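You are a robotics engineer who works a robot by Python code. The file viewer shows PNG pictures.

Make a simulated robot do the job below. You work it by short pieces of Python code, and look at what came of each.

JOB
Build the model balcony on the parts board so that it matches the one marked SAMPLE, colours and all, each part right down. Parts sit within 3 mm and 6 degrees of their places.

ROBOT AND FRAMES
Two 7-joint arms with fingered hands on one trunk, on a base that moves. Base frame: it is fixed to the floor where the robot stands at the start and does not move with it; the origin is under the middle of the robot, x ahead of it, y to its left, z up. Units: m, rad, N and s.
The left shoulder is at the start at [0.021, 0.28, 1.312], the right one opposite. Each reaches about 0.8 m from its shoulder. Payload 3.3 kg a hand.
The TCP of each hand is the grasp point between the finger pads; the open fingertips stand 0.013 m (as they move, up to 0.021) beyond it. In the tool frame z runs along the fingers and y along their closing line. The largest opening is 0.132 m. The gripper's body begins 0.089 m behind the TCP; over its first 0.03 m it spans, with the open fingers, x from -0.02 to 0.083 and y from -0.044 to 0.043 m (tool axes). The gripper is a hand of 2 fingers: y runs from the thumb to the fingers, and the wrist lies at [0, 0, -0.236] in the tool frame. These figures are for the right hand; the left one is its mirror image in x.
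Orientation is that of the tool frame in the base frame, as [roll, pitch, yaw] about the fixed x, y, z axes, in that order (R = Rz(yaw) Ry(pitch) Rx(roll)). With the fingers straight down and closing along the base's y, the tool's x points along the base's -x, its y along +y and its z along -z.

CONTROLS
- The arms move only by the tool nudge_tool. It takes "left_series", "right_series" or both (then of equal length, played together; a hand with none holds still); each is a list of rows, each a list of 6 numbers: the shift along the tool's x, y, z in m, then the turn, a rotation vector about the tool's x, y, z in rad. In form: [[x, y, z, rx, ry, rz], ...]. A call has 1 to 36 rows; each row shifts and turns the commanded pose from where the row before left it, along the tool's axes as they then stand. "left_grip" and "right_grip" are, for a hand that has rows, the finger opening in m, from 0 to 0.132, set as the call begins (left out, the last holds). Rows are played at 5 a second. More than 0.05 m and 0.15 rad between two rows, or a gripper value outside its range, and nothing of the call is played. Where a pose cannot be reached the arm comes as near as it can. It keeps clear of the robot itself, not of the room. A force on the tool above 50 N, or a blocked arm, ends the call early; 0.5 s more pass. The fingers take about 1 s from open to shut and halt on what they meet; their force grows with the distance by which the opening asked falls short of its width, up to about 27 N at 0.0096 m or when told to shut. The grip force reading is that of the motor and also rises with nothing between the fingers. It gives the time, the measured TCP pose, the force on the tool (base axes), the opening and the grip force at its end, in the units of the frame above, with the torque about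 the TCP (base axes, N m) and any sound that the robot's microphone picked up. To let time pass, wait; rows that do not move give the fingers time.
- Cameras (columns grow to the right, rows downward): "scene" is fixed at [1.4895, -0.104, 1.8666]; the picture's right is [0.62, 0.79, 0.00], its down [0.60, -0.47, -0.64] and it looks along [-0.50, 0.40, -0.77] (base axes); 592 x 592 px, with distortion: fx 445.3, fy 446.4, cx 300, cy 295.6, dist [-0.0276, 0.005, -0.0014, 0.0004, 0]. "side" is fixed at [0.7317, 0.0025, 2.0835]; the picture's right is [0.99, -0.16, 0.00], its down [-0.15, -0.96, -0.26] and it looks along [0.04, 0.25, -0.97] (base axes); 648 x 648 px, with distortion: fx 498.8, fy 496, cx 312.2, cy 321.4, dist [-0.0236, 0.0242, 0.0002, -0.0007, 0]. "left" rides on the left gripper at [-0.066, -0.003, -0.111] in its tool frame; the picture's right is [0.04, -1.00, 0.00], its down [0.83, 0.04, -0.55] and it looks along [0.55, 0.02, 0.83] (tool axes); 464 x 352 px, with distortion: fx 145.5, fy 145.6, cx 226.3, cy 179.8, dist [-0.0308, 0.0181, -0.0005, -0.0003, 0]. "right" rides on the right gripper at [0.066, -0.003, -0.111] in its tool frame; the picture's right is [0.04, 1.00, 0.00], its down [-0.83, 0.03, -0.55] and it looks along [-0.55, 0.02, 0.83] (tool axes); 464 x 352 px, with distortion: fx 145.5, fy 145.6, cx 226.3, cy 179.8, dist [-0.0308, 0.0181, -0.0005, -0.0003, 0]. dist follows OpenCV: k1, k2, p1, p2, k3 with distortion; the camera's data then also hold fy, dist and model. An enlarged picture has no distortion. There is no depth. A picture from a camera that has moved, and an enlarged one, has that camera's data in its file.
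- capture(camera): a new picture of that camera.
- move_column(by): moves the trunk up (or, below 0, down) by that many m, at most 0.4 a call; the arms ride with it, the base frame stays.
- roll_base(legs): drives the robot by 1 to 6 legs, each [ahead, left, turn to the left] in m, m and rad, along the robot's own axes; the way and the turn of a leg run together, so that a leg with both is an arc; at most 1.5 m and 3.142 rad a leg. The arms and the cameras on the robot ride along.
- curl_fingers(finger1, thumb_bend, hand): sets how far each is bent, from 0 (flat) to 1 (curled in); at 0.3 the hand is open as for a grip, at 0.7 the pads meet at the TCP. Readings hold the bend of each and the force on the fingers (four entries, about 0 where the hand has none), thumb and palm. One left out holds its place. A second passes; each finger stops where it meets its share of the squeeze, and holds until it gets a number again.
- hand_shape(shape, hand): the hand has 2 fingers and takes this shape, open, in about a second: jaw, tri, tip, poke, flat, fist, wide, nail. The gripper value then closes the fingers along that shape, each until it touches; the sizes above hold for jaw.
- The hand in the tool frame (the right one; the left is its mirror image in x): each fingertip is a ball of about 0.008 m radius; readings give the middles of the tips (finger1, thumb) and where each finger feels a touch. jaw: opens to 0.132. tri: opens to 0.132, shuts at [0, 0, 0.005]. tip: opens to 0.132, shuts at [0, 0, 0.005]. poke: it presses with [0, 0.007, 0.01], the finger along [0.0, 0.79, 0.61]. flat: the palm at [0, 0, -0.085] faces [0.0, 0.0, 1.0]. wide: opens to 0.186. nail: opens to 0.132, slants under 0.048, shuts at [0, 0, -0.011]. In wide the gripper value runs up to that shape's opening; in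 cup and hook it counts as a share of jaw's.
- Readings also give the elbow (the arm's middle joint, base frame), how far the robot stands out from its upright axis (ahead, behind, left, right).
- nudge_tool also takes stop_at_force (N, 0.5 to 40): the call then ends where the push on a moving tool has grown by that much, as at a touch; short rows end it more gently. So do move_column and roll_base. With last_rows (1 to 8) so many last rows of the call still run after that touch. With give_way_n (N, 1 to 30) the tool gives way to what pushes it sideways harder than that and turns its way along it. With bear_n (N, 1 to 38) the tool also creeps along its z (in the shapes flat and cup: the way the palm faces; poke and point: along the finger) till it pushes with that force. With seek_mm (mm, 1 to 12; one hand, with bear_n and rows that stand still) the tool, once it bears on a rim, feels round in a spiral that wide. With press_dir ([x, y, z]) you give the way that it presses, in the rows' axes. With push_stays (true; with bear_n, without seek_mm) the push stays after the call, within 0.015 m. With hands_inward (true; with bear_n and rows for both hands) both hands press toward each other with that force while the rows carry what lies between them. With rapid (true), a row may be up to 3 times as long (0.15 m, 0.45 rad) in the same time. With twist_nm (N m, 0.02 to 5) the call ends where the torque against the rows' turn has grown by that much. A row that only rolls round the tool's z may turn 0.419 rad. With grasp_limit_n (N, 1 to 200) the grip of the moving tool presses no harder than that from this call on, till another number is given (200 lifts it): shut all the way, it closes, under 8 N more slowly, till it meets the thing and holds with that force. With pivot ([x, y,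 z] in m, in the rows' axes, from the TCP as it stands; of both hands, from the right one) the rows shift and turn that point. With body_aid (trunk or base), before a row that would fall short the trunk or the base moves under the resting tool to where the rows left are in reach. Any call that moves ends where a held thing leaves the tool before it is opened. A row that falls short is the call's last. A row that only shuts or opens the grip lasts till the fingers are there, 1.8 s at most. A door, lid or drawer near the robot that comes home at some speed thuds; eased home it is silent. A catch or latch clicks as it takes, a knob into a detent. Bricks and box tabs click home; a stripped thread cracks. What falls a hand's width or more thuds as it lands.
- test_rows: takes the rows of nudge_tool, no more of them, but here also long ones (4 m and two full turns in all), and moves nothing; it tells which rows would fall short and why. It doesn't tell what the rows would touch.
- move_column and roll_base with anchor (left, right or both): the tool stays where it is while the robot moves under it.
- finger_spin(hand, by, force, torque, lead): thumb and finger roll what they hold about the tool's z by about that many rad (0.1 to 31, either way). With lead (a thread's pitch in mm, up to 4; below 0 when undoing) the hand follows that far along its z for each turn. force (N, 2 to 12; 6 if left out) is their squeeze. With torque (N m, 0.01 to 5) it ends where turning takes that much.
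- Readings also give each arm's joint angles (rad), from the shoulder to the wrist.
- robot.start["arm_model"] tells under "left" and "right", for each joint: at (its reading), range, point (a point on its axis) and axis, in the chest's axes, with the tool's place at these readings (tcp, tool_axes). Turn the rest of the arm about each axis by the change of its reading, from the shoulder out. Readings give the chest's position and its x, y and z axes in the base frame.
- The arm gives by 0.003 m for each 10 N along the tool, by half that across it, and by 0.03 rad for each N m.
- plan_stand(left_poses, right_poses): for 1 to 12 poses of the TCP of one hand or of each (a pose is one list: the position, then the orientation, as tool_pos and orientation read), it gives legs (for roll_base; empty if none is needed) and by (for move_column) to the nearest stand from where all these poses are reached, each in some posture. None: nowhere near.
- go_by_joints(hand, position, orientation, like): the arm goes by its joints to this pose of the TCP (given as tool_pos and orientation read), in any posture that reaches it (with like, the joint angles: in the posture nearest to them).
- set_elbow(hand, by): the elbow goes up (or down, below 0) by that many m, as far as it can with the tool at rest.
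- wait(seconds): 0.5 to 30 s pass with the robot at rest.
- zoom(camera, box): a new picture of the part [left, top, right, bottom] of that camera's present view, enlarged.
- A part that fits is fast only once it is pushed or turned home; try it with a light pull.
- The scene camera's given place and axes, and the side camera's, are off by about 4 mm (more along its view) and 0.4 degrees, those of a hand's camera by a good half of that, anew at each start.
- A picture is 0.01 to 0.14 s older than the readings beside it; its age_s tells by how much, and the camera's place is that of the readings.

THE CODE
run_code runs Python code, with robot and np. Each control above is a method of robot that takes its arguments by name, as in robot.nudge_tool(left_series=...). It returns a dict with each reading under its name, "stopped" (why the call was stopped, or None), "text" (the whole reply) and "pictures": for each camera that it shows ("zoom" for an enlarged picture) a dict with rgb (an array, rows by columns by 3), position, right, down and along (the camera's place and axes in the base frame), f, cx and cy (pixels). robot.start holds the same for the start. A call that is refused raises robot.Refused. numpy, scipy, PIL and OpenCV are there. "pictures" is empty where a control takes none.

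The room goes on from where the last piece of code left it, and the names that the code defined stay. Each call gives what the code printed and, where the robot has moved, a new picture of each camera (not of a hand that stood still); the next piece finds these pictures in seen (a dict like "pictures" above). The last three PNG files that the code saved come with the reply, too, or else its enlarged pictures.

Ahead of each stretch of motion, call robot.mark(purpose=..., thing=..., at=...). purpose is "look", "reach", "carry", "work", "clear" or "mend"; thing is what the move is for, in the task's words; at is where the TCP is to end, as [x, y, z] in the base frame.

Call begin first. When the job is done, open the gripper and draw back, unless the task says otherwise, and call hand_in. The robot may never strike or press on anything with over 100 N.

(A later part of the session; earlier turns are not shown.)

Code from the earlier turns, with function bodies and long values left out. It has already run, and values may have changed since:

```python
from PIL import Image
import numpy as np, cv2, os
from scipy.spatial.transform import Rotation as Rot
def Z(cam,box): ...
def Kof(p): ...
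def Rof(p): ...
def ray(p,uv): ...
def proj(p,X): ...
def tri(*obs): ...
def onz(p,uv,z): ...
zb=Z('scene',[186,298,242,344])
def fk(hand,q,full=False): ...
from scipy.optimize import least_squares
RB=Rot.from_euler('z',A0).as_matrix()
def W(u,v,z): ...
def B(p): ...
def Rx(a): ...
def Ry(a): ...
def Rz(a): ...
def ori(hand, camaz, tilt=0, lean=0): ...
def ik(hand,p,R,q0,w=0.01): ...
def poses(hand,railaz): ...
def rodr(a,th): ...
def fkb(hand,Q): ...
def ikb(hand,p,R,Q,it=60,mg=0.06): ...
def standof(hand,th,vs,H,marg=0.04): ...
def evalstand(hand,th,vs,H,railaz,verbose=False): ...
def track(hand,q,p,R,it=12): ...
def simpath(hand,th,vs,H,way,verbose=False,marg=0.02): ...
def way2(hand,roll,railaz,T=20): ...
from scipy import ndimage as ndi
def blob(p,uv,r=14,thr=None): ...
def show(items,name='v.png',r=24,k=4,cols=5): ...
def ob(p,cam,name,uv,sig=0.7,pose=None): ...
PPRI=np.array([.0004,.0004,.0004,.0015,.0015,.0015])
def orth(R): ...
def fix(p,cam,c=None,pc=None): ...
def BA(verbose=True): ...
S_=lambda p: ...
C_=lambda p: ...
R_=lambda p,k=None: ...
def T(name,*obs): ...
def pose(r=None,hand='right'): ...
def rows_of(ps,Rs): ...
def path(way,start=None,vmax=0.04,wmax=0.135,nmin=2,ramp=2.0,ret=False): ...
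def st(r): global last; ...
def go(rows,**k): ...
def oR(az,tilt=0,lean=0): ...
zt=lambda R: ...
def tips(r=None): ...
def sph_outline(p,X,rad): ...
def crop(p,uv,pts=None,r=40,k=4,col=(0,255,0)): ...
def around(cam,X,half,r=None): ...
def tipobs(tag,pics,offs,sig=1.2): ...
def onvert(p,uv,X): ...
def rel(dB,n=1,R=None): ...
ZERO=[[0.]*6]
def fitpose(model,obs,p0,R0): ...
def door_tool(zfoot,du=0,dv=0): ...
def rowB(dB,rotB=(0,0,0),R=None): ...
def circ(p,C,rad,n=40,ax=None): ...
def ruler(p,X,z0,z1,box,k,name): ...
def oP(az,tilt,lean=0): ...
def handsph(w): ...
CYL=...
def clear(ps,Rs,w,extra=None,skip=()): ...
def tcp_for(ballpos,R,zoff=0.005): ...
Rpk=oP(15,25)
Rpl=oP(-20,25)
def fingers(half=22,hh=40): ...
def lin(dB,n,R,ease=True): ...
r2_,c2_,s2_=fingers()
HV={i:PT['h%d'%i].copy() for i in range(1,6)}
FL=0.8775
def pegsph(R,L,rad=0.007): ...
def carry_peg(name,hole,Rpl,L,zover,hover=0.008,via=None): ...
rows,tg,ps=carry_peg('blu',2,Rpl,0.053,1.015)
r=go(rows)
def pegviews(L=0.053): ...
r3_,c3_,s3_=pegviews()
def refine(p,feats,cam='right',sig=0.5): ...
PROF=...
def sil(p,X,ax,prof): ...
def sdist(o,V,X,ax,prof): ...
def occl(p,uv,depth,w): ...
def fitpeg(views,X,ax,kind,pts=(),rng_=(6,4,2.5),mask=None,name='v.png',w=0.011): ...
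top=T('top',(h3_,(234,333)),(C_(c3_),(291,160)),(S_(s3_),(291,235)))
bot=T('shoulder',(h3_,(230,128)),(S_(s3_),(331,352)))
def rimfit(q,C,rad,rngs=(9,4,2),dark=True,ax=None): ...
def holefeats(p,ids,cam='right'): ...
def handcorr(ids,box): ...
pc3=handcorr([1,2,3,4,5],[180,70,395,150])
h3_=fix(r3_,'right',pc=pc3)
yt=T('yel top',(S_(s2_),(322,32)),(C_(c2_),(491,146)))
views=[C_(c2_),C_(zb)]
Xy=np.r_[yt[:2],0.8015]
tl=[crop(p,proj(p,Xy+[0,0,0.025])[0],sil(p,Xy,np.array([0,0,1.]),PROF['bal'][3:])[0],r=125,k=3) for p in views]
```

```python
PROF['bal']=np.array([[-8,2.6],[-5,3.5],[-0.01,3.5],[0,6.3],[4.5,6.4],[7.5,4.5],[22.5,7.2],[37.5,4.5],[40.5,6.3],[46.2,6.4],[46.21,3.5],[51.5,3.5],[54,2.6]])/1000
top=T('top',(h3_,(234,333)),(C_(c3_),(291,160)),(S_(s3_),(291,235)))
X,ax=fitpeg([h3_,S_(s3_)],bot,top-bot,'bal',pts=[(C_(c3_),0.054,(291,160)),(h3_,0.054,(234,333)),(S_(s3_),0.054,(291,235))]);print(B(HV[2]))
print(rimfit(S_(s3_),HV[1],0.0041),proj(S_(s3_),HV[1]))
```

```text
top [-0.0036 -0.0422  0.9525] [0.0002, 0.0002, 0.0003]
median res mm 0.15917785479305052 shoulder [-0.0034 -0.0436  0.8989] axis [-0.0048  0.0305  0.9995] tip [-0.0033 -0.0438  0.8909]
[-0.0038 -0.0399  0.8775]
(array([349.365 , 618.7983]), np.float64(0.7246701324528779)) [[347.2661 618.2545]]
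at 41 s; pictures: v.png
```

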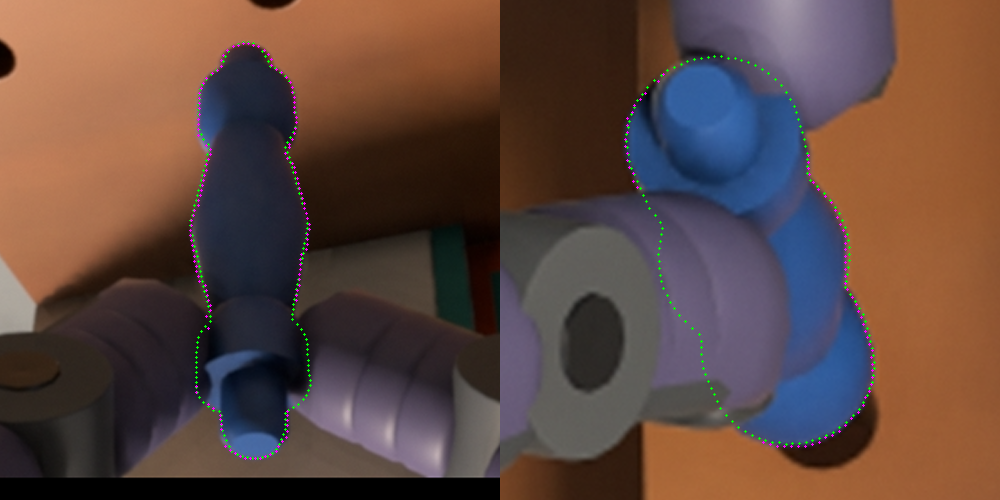

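```python
def insert_rows(X,ax,H,off=(0,0),gap=0.0105,extra=0.0015,n1=3,step=0.003):
    p,R=pose();rv=np.cross(ax,[0,0,1.]);dR=Rot.from_rotvec(rv/np.linalg.norm(rv)*np.arcsin(np.linalg.norm(rv))).as_matrix()
    X1=np.r_[H[:2],min(X[2],H[2]+gap+0.002)]+RB@np.r_[off,0]
    p1=X1+dR@(p-X);R1=dR@R
    ps=[p];Rs=[R]
    for s,sz in zip(np.linspace(0,1,n1+1)[1:]**0.6,np.linspace(0,1,n1+1)[1:]**1.3):
        ps.append(np.r_[(p+(p1-p)*s)[:2],p[2]+(p1[2]-p[2])*sz]);Rs.append(Rot.from_rotvec(rv*s).as_matrix()@R)
    dz=X1[2]-H[2]+extra;n=int(np.ceil(dz/step))
    for k in range(1,n+1): ps.append(p1-[0,0,dz*k/n]);Rs.append(R1)
    print('end',B(ps[-1]));return rows_of(ps,Rs),ps[-1]
rows,pe=insert_rows(X,ax,HV[2],off=(0.0002,0))
robot.mark(purpose='work',thing='blue baluster',at=list(map(float,pe)))
r=go(rows,stop_at_force=4)
print(r['right_fingertips'],r['right_finger forces'])
r4_,c4_,s4_=pegviews()
```

```text
end [-0.0052 -0.041   0.9215]
t 43.8 stop stopped in row 8 (right hand): the force on the tool changed by as much as was asked; the commanded pose now lies on the row's line, as far along as the tool got B [-0.005  -0.0384  0.9232] F [0.1, -1.1, 2.6] Tq [-0.03, 0.0, 0.0] w 0.0099 gf 15.1 q [1.689, 0.03, -2.227, 1.632, -1.19, -0.253, 2.347]
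["right joints allow a turn about the tool's z of: [0.698, -5.411]", "stopped in row 8 (right hand): the force on the tool changed by as much as was asked; the commanded pose now lies on the row's line, as far along as the tool got"]
[[-0.0007, 0.0121, 0.0037], [0.0004, -0.0107, 0.0045]] [13.2, 0.0, 0.1, 0.1, 14.0, 0.0]
at 44 s; pictures: scene, right, side, 125_zoom.png, 126_zoom.png, 127_zoom.png
```

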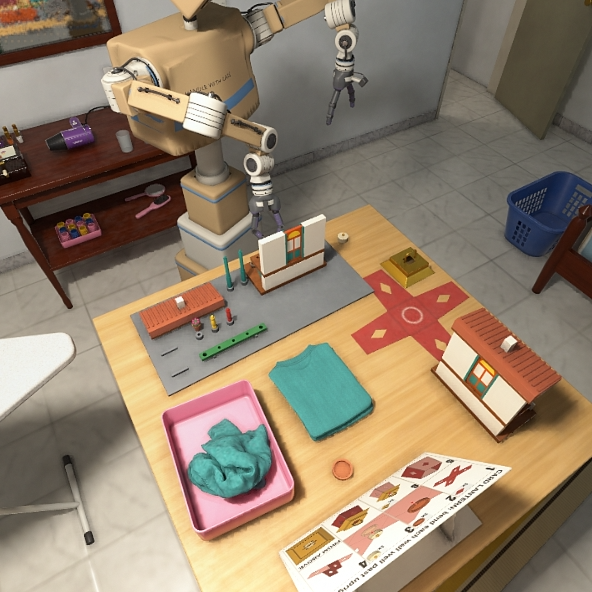

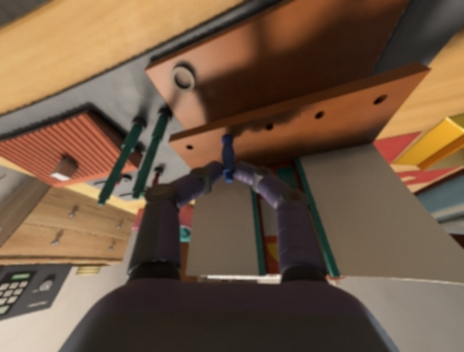

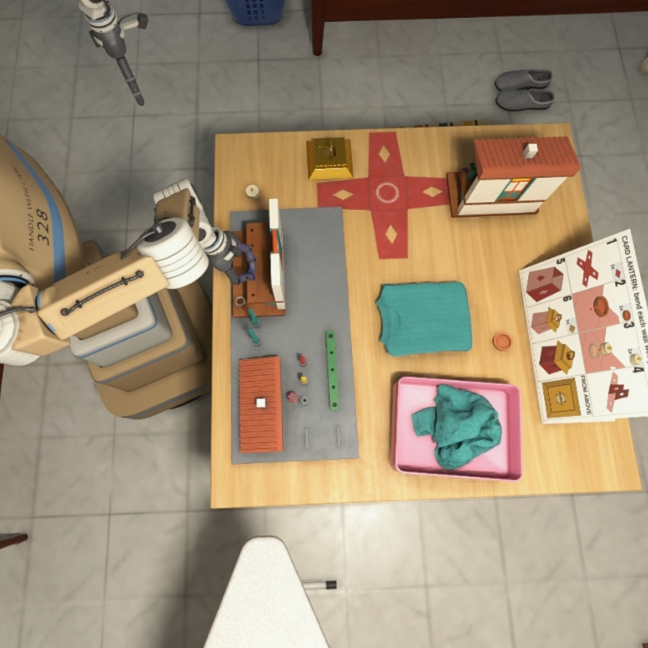

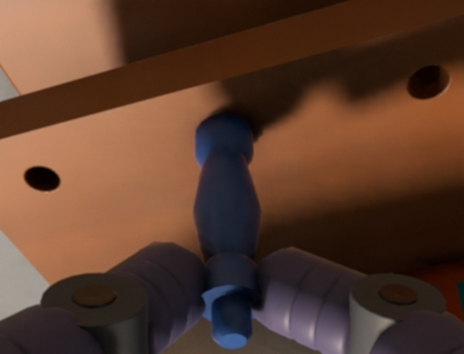

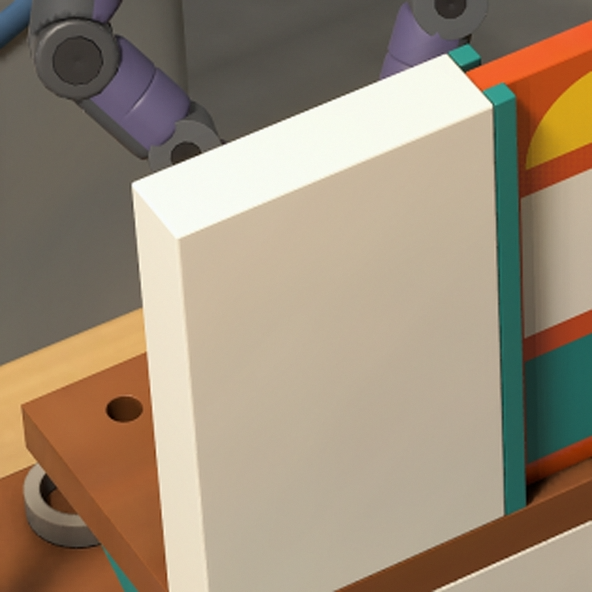

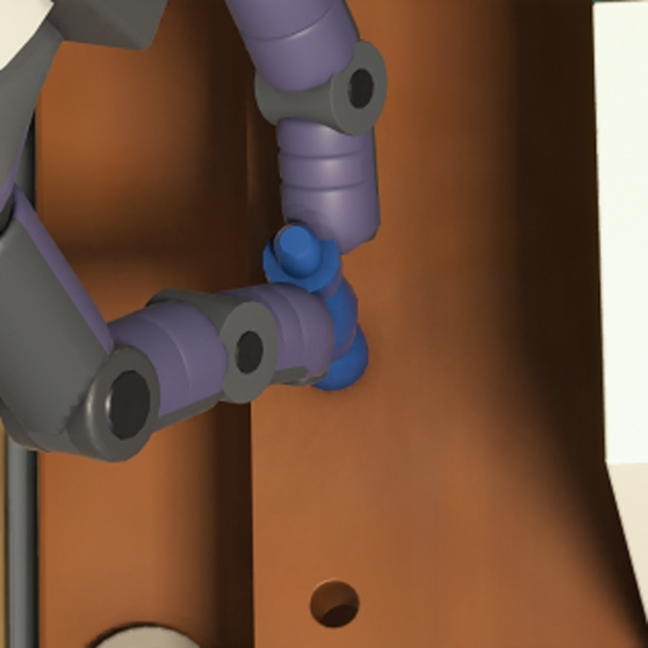

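```python
pc=handcorr([1,3,4,5],[170,80,400,160]);h4_=fix(r4_,'right',pc=pc)
X,ax=fitpeg([h4_,S_(s4_)],HV[2],np.array([0,0,1.]),'bal',pts=[(h4_,0.054,(232,340)),(S_(s4_),0.054,(294,244))])
assert abs(X[2]-FL)<0.002
def place_cyl(name,hole,top): CYL[name]=(*B(HV[hole])[:2],0.007,top)
place_cyl('blu',2,0.932)
g=tcp_for(W(0.1152,-0.2999,0.8457),Rpk);pre=g+[0,0,0.025]
p,R=pose();b=B(p)
rows,ps,Rr=path([(p+[0,0,0.03],R),(W(0.005,-0.09,0.985),oP(-12,25)),(W(0.05,-0.2,0.98),oP(5,25)),(pre+[0,0.005,0.035],Rpk),(pre,Rpk)],ret=True,vmax=0.035,ramp=3)
print(len(rows),clear(ps,Rr,0.026))
```

```text
pose corr [ 0.0006 -0.      0.0014  0.0006 -0.0003  0.0019] res [-0.   0.3  0.3  0.2 -0.1 -0.1 -0.2 -0.3]
median res mm 0.11946024339674205 shoulder [-0.0031 -0.0394  0.8775] axis [0.0007 0.0221 0.9998] tip [-0.0031 -0.0396  0.8695]
14 {'wall': np.float64(21.4), 'red': np.float64(17.8), 'yel': np.float64(11.1), 'blu': np.float64(4.4)}
at 44 s; pictures: h.png, v.png
```

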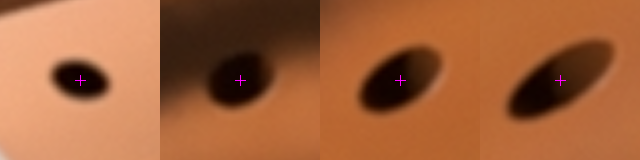

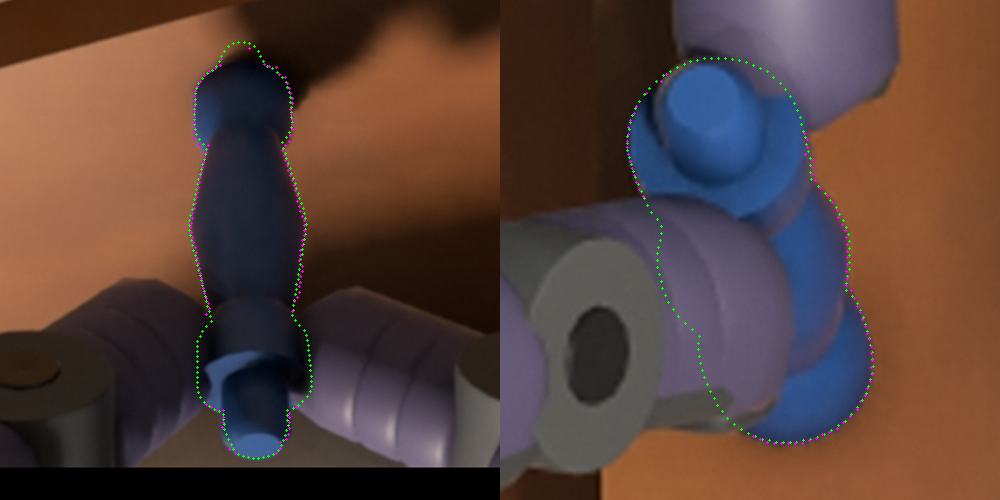

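```python
def release_go(rows,ps,what,nxt,g,w=0.026,nclear=3,still=2):
    robot.mark(purpose='clear',thing=what,at=list(map(float,ps[nclear])))
    r=go(ZERO*still+rows[:nclear],right_grip=w)
    robot.mark(purpose='reach',thing=nxt,at=list(map(float,g)))
    return go(rows[nclear:])
r=release_go(rows,ps,'blue baluster','yellow baluster',g)
print(B(pre),r['right_fingertips'],[B(t) for t in tips()])
sv=around('side',HV[3],30)
r1_,c1_,s1_=fingers()
```

```text
t 45.9 stop None B [-0.0012 -0.0581  0.9765] F [-0.8, 0.1, -0.1] Tq [-0.01, 0.02, 0.0] w 0.0273 gf 0.0 q [1.829, 0.145, -2.169, 1.831, -1.248, -0.23, 2.318]
["right joints allow a turn about the tool's z of: [0.698, -5.411]"]
t 49.1 stop None B [ 0.1129 -0.3004  0.8734] F [0.3, -0.6, 0.3] Tq [0.01, 0.01, -0.03] w 0.0278 gf 0.0 q [1.449, 1.107, -2.112, 1.566, -0.527, -0.279, 0.511]
["right joints allow a turn about the tool's z of: [2.618, -3.665]"]
[ 0.1132 -0.3004  0.8752] [[-0.0002, 0.0205, 0.0055], [-0.0001, -0.0212, 0.004]] [array([ 0.11  , -0.2799,  0.8687]), array([ 0.12  , -0.3204,  0.8697])]
at 49 s; pictures: scene, right, side, 134_zoom.png, 135_zoom.png, 136_zoom.png
```

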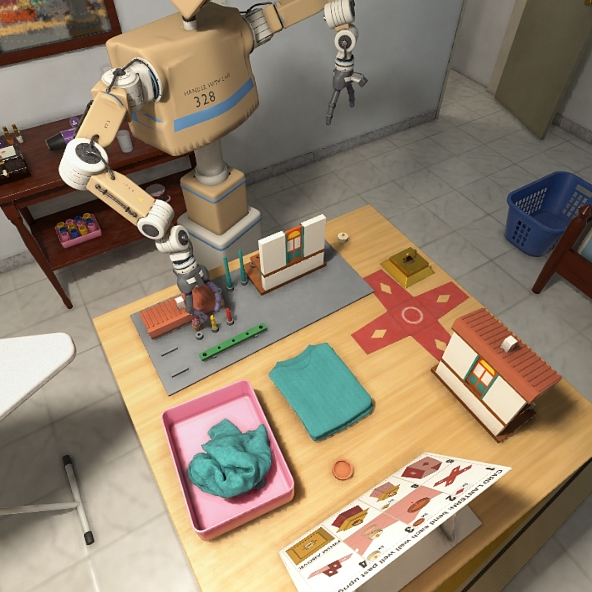

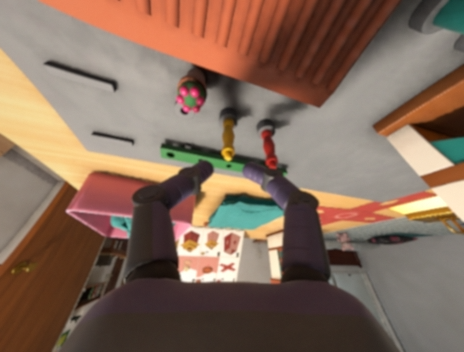

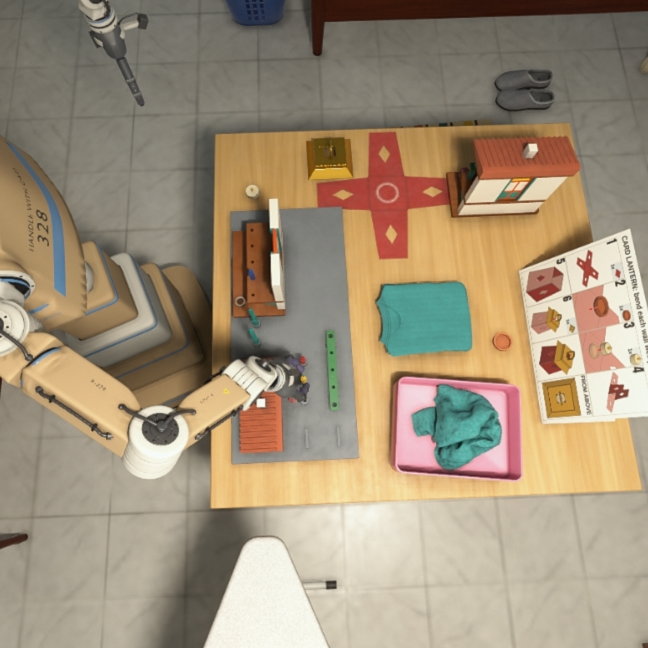

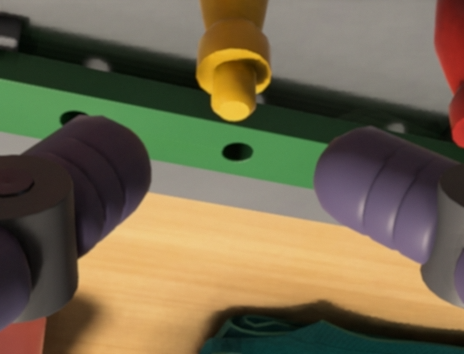

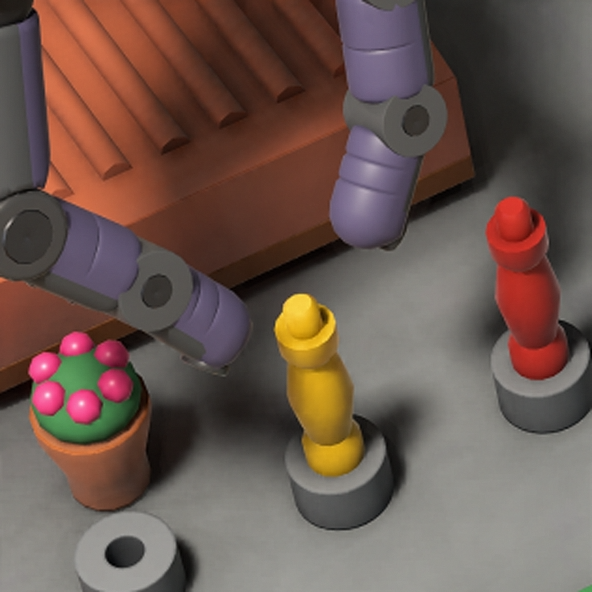

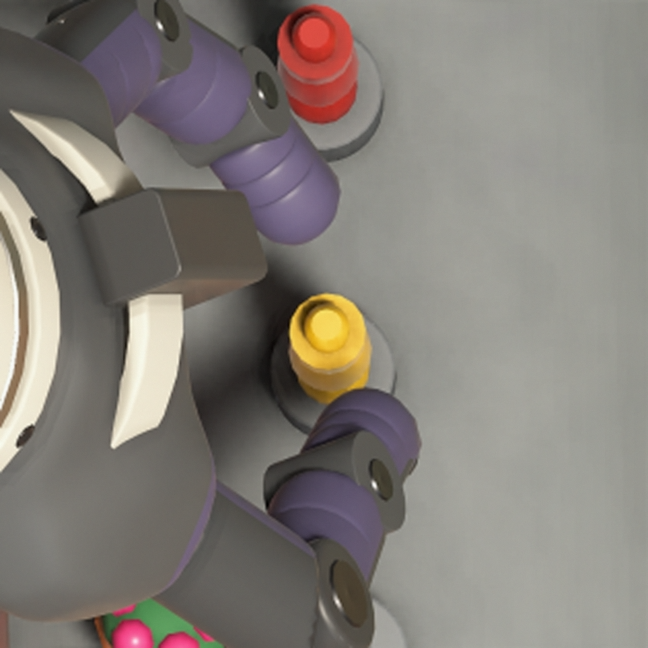

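```python
def tipmid(s,c,sf,cf_,st_,ct):
    a=T('finger',(S_(s),sf),(C_(c),cf_));b=T('thumb',(S_(s),st_),(C_(c),ct));m=B((a+b)/2);print('mid',m,'read',B(np.mean(tips(),0)));return m
m=tipmid(s1_,c1_,(292,197),(367,211),(369,440),(213,329))
bt=B(T('top',(S_(s1_),(326,328)),(C_(c1_),(299,303))))
dd=np.r_[bt[:2],0.8457]-m;print(dd)
def descend(dd,R,n=4):
    return [list(map(float,np.array(a_)+np.array(b_))) for a_,b_ in zip(lin([0,0,dd[2]],n,R),lin([dd[0],dd[1],0],2,R)+ZERO*(n-2))]
r=go(descend(dd,Rpk))
r2_,c2_,s2_=fingers()
```

```text
finger [ 0.1107 -0.2802  0.8702] [0.0002, 0.0002]
thumb [ 0.1219 -0.3211  0.8695] [0.0004, 0.0004]
mid [ 0.1163 -0.3006  0.8698] read [ 0.115  -0.3002  0.8692]
top [ 0.1153 -0.3004  0.8569] [0.0003, 0.0003]
[-0.001   0.0003 -0.0241]
t 50.2 stop None B [ 0.1124 -0.2998  0.8509] F [-0.4, -0.4, -0.4] Tq [0.0, -0.01, 0.02] w 0.0278 gf 0.0 q [1.374, 1.068, -2.114, 1.508, -0.459, -0.278, 0.503]
["right joints allow a turn about the tool's z of: [2.793, -3.665]"]
at 50 s; pictures: scene, right, side, 140_zoom.png, 141_zoom.png, 142_zoom.png
```

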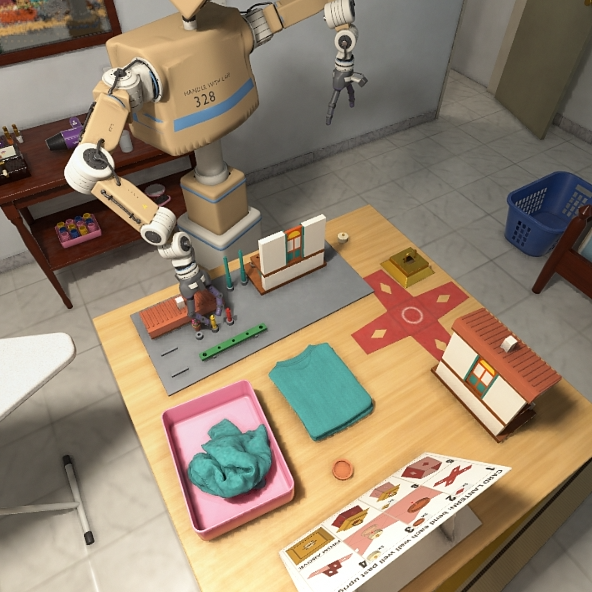

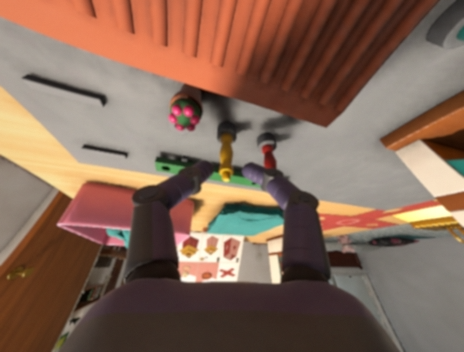

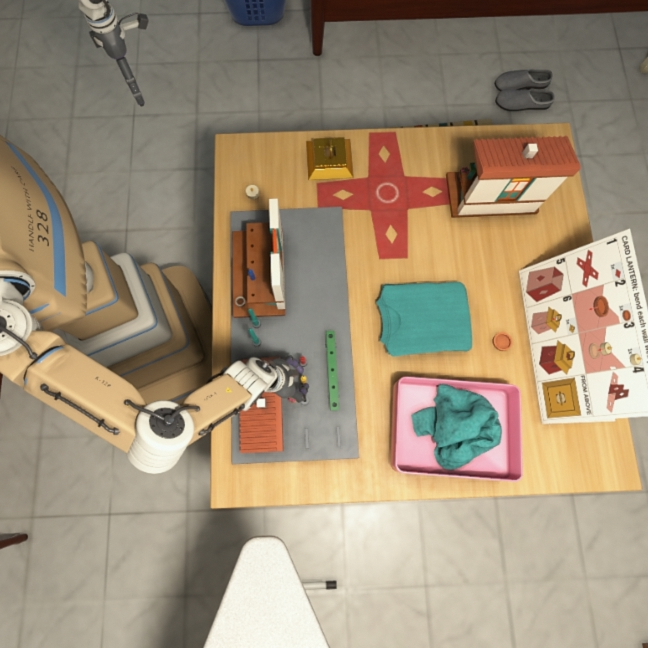

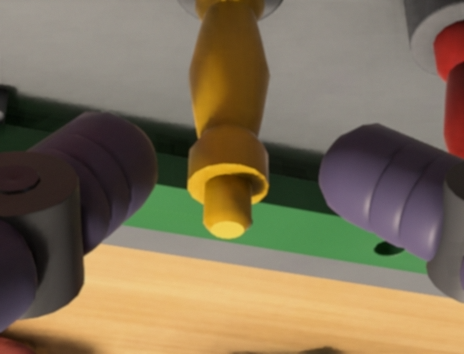

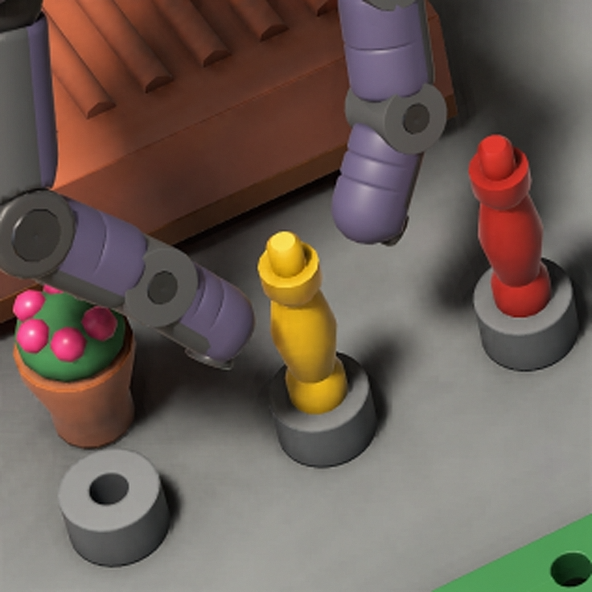

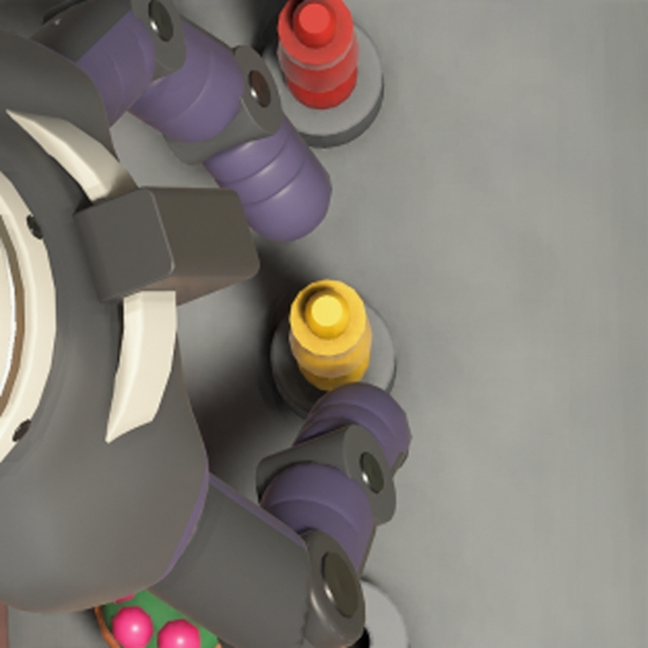

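```python
m=tipmid(s2_,c2_,(284,193),(369,206),(360,434),(216,324))
dd=np.r_[bt[:2],0.8457]-m;print(dd)
assert np.abs(dd).max()<0.003
r=go(lin(dd*[0.8,0.8,0.6],1,Rpk)+ZERO*2,right_grip=0.0,grasp_limit_n=15)
print(r['right_fingertips'],r['right_finger forces'])
assert r['right_gripper_width']>0.007
r2_,c2_,s2_=fingers()
rows,tg,ps=carry_peg('yel',3,Rpl,0.051,1.015,hover=0.008)
```

```text
finger [ 0.1089 -0.2783  0.8472] [0.0001, 0.0001]
thumb [ 0.1201 -0.3196  0.8465] [0.0002, 0.0002]
mid [ 0.1145 -0.2989  0.8468] read [ 0.1145 -0.2995  0.8467]
[ 0.0009 -0.0014 -0.0011]
t 51.3 stop None B [ 0.1115 -0.3002  0.8502] F [-0.4, 0.0, 1.5] Tq [-0.02, -0.01, 0.03] w 0.0085 gf 11.5 q [1.372, 1.066, -2.114, 1.501, -0.454, -0.271, 0.497]
["right joints allow a turn about the tool's z of: [2.793, -3.665]"]
[[-0.0003, 0.0147, 0.0056], [-0.0002, -0.0124, 0.0053]] [1.9, 0.0, 0.1, 0.1, 2.0, 0.0]
17 {'wall': np.float64(28.6), 'floor': np.float64(8.0), 'board': np.float64(3.7), 'pilA': np.float64(25.4), 'red': np.float64(10.9), 'blu': np.float64(14.6), 'pot': np.float64(21.5)}
at 51 s; pictures: scene, right, side, 146_zoom.png, 147_zoom.png, 148_zoom.png
```

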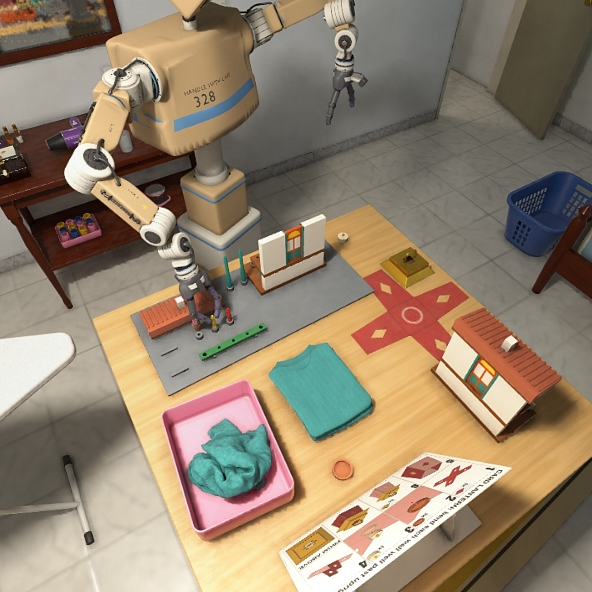

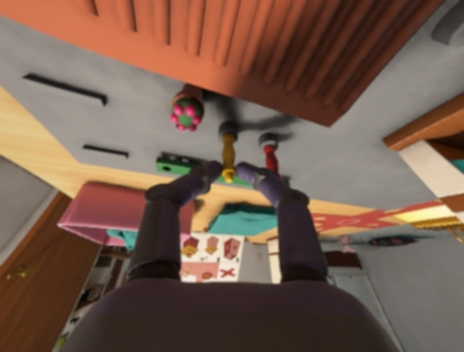

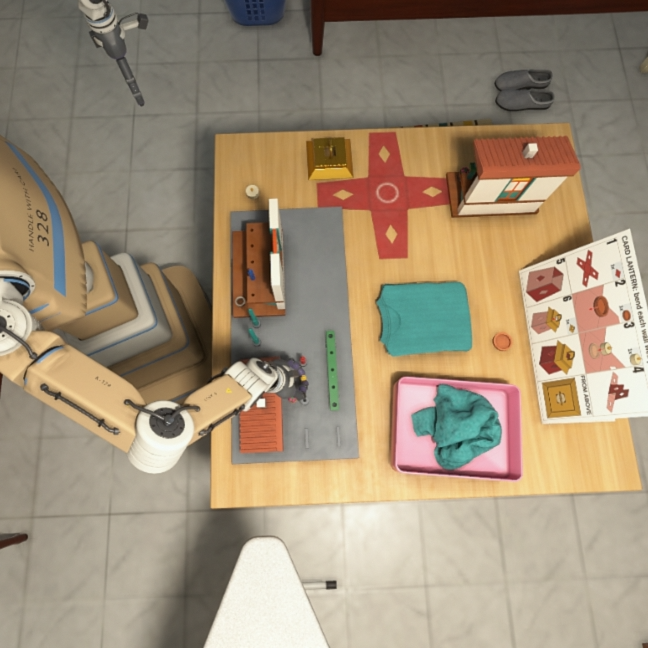

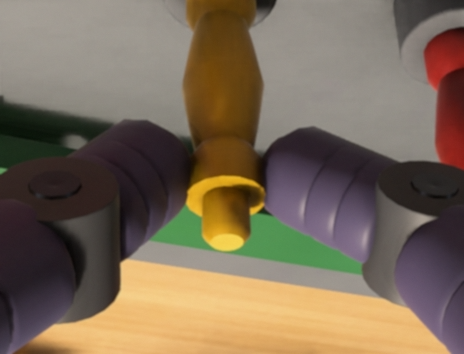

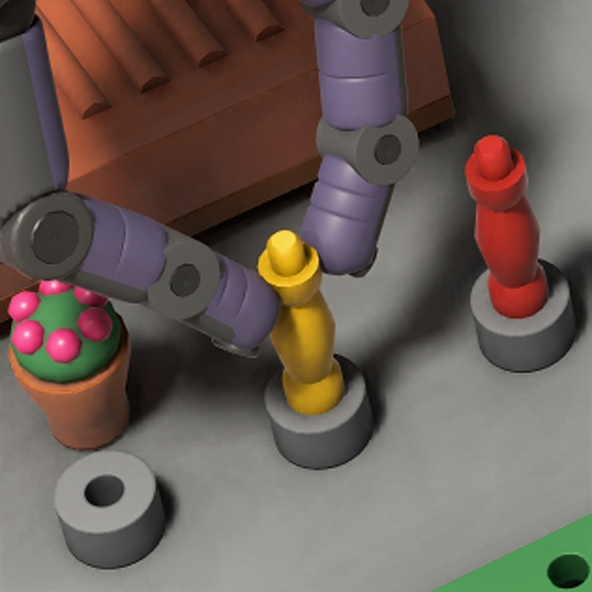

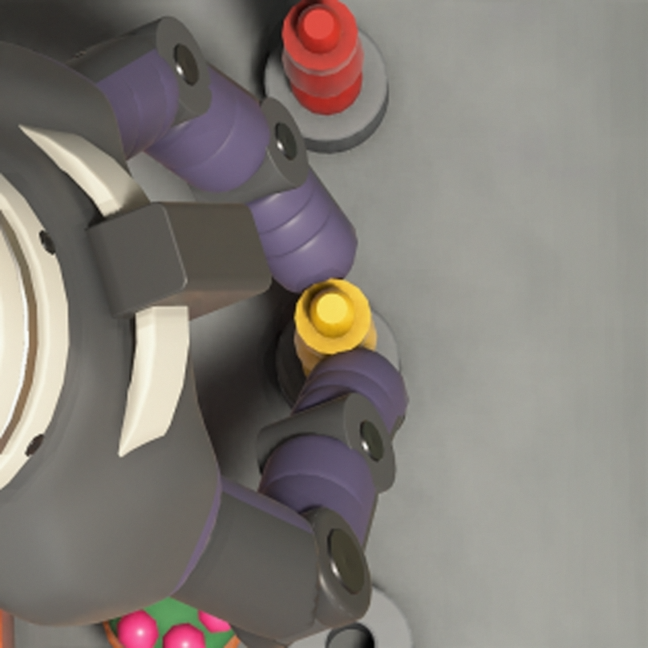

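```python
robot.mark(purpose='carry',thing='yellow baluster',at=list(map(float,tg-[0,0,0.016])))
r=go(ZERO*2+rows)
print(r['right_fingertips'],r['right_finger forces'],B(tg))
r3_,c3_,s3_=pegviews()
def holebox(ids,m=14):
    p=robot.capture(camera='right')['pictures']['right'];uv=proj(fix(p,'right'),[HV[i] for i in ids])
    return [float(max(0,uv[:,0].min()-m)),float(max(0,uv[:,1].min()-m)),float(min(464,uv[:,0].max()+m)),float(min(352,uv[:,1].max()+m))]
def measure_peg(kind,ids,Lg,views=('side',),pts=()):
    pc=handcorr(ids,holebox(ids));h=fix(r3_,'right',pc=pc)
    m=np.mean(tips(),0)+orth(Rof(fix(r3_,'right'))).T@pc[:3]
    V=[h]+[{'side':S_(s3_),'scene':C_(c3_)}[v] for v in views]
    return fitpeg(V,m-[0,0,Lg],np.array([0,0,1.]),kind,rng_=(12,8,5,3,2.5),pts=[({'right':h,'side':S_(s3_),'scene':C_(c3_)}[c],s,uv) for c,s,uv in pts])
X,ax=measure_peg('bal',[1,3,4,5],0.043);print(B(HV[3]))
Image.fromarray(np.hstack([cv2.resize(r3_['rgb'],(854,648)),s3_['rgb']])).save('w.png')
```

```text
t 56.1 stop None B [-0.0061  0.0061  0.9388] F [0.5, 0.0, 0.0] Tq [0.0, 0.02, -0.01] w 0.0104 gf 14.3 q [1.709, -0.124, -2.211, 1.447, -1.225, -0.12, 2.306]
["right joints allow a turn about the tool's z of: [0.698, -5.411]"]
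[[0.0, 0.0119, 0.004], [0.0, -0.0107, 0.0038]] [12.9, 0.0, 0.1, 0.0, 13.1, 0.0] [-0.0059  0.0057  0.941 ]
pose corr [-0.0004  0.0001 -0.      0.0003  0.0001  0.0012] res [-0.1  0.1  0.2  0.2  0.  -0.  -0.1 -0.2]
median res mm 0.13231039718180573 shoulder [-0.004   0.0046  0.8924] axis [0.0126 0.0227 0.9997] tip [-0.0041  0.0045  0.8844]
[-0.0039  0.005   0.8775]
at 56 s; pictures: scene, right, side, h.png, v.png, w.png
```

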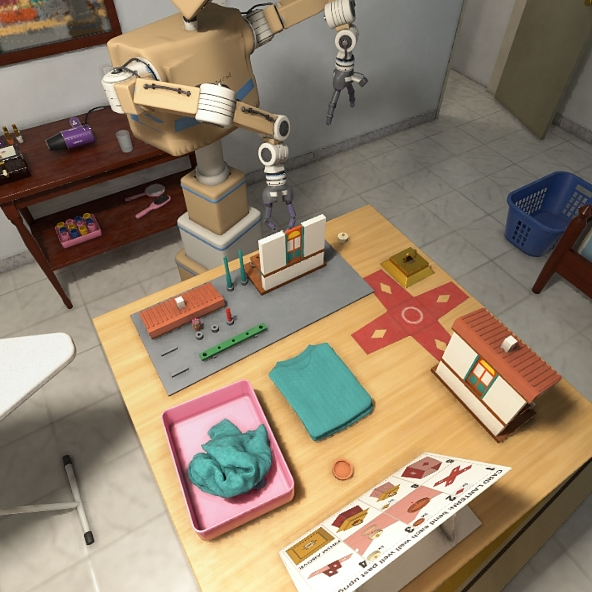

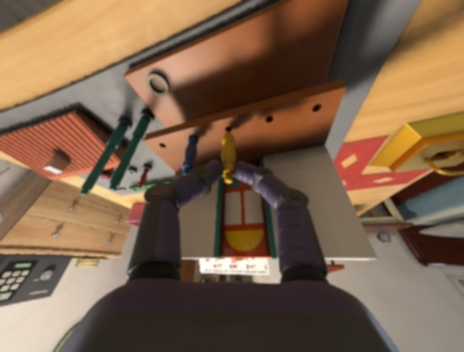

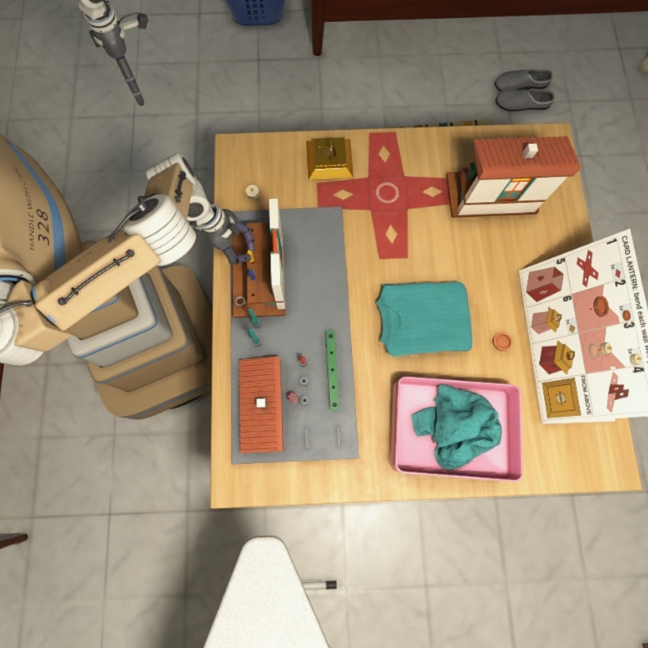

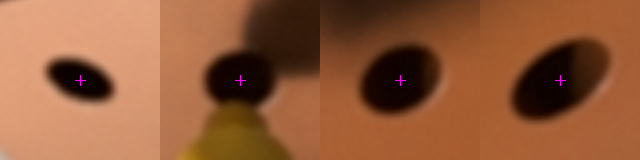

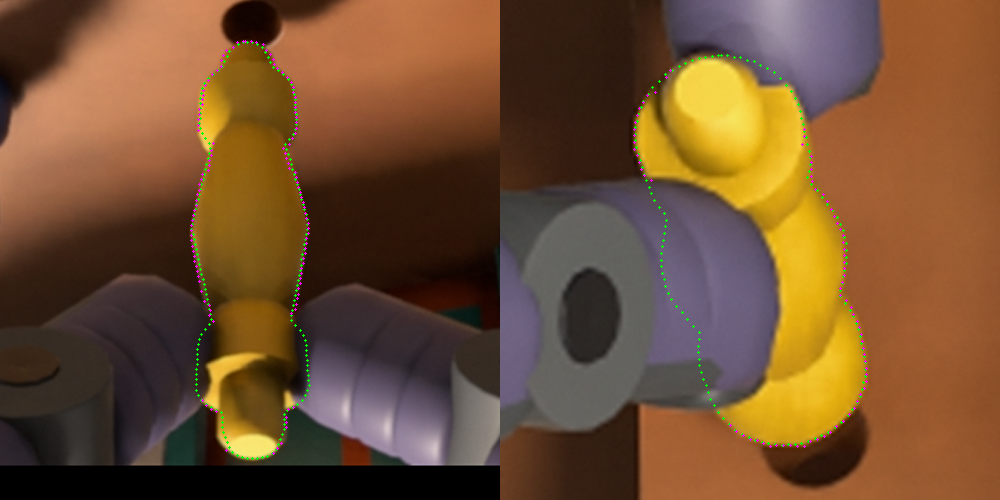

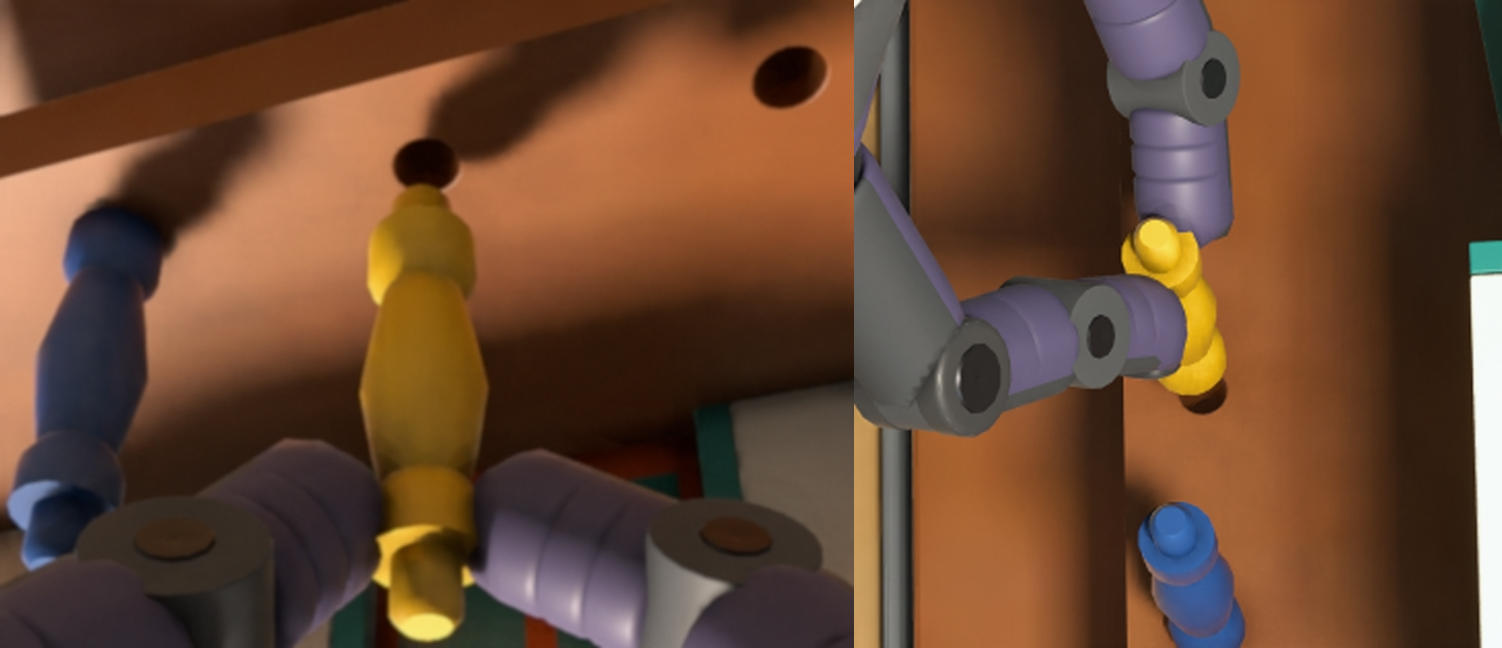

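```python
rows,pe=insert_rows(X,ax,HV[3],off=(0.0002,-0.0002),n1=2)
robot.mark(purpose='work',thing='yellow baluster',at=list(map(float,pe)))
r=go(rows,stop_at_force=4)
r3_,c3_,s3_=pegviews()
X,ax=measure_peg('bal',[1,4,5],0.043);print(B(HV[3]))
```

```text
end [-0.0064  0.0051  0.9223]
t 57.9 stop stopped in row 6 (right hand): the force on the tool changed by as much as was asked; the commanded pose now lies on the row's line, as far along as the tool got B [-0.0065  0.0035  0.9304] F [0.9, -0.1, 0.1] Tq [0.04, -0.06, 0.02] w 0.0105 gf 15.1 q [1.691, -0.106, -2.217, 1.477, -1.208, -0.173, 2.332]
["right joints allow a turn about the tool's z of: [0.698, -5.411]", "stopped in row 6 (right hand): the force on the tool changed by as much as was asked; the commanded pose now lies on the row's line, as far along as the tool got"]
pose corr [ 0.0006  0.0003  0.0001  0.0004 -0.0007  0.0014] res [ 0.1  0.3  0.   0.  -0.1 -0.2]
median res mm 0.1169092692682619 shoulder [-0.004   0.004   0.8846] axis [ 0.008  -0.0113  0.9999] tip [-0.0041  0.0041  0.8766]
[-0.0039  0.005   0.8775]
at 58 s; pictures: scene, right, side, h.png, v.png
```

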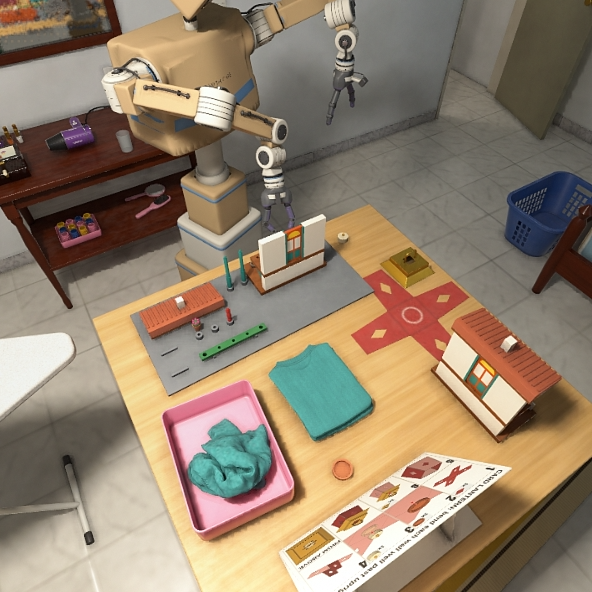

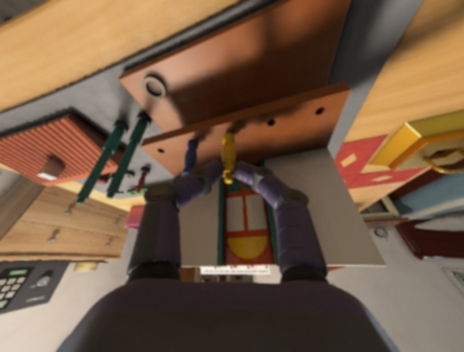

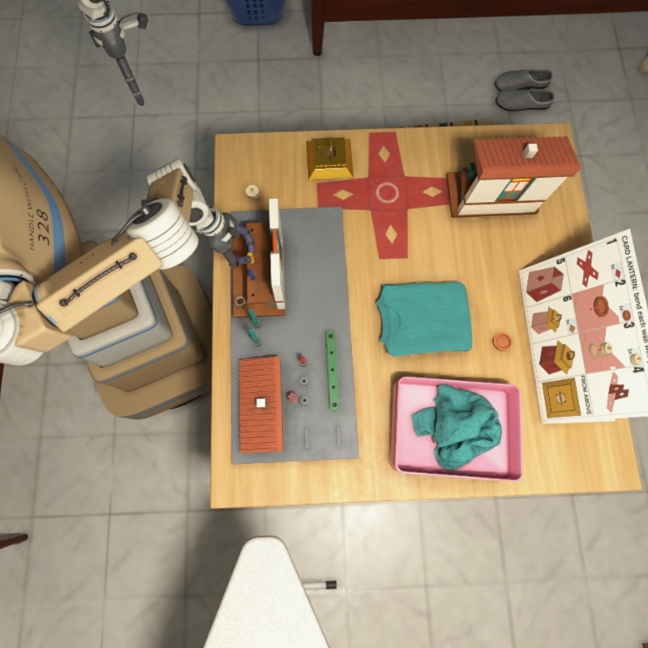

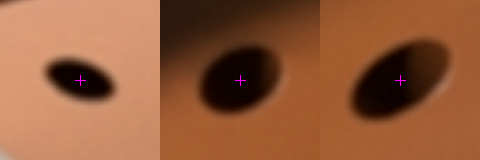

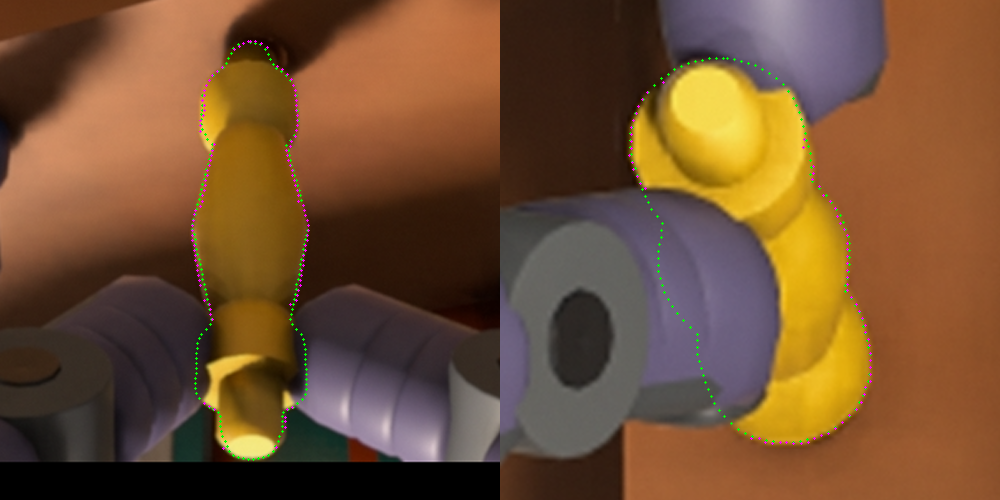

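```python
R=pose()[1]
rows=lin([0.0003,0.001,0.0002],1,R)+lin([0,0,-0.0088],4,R,False)
r=go(rows,stop_at_force=4)
r3_,c3_,s3_=pegviews()
X,ax=measure_peg('bal',[1,4,5],0.043);print(B(HV[3]))
```

```text
t 59.4 stop None B [-0.0055  0.0061  0.9235] F [0.7, 0.2, 2.5] Tq [0.01, -0.03, 0.03] w 0.0105 gf 14.7 q [1.669, -0.117, -2.225, 1.447, -1.199, -0.18, 2.32]
["right joints allow a turn about the tool's z of: [0.873, -5.411]"]
pose corr [ 0.0004  0.0004  0.0001  0.0003 -0.0005  0.001 ] res [ 0.   0.2  0.   0.1 -0.  -0.2]
median res mm 0.1356626898468055 shoulder [-0.0033  0.0054  0.8777] axis [0.0066 0.0062 1.    ] tip [-0.0033  0.0053  0.8697]
[-0.0039  0.005   0.8775]
at 59 s; pictures: scene, right, side, h.png, v.png
```

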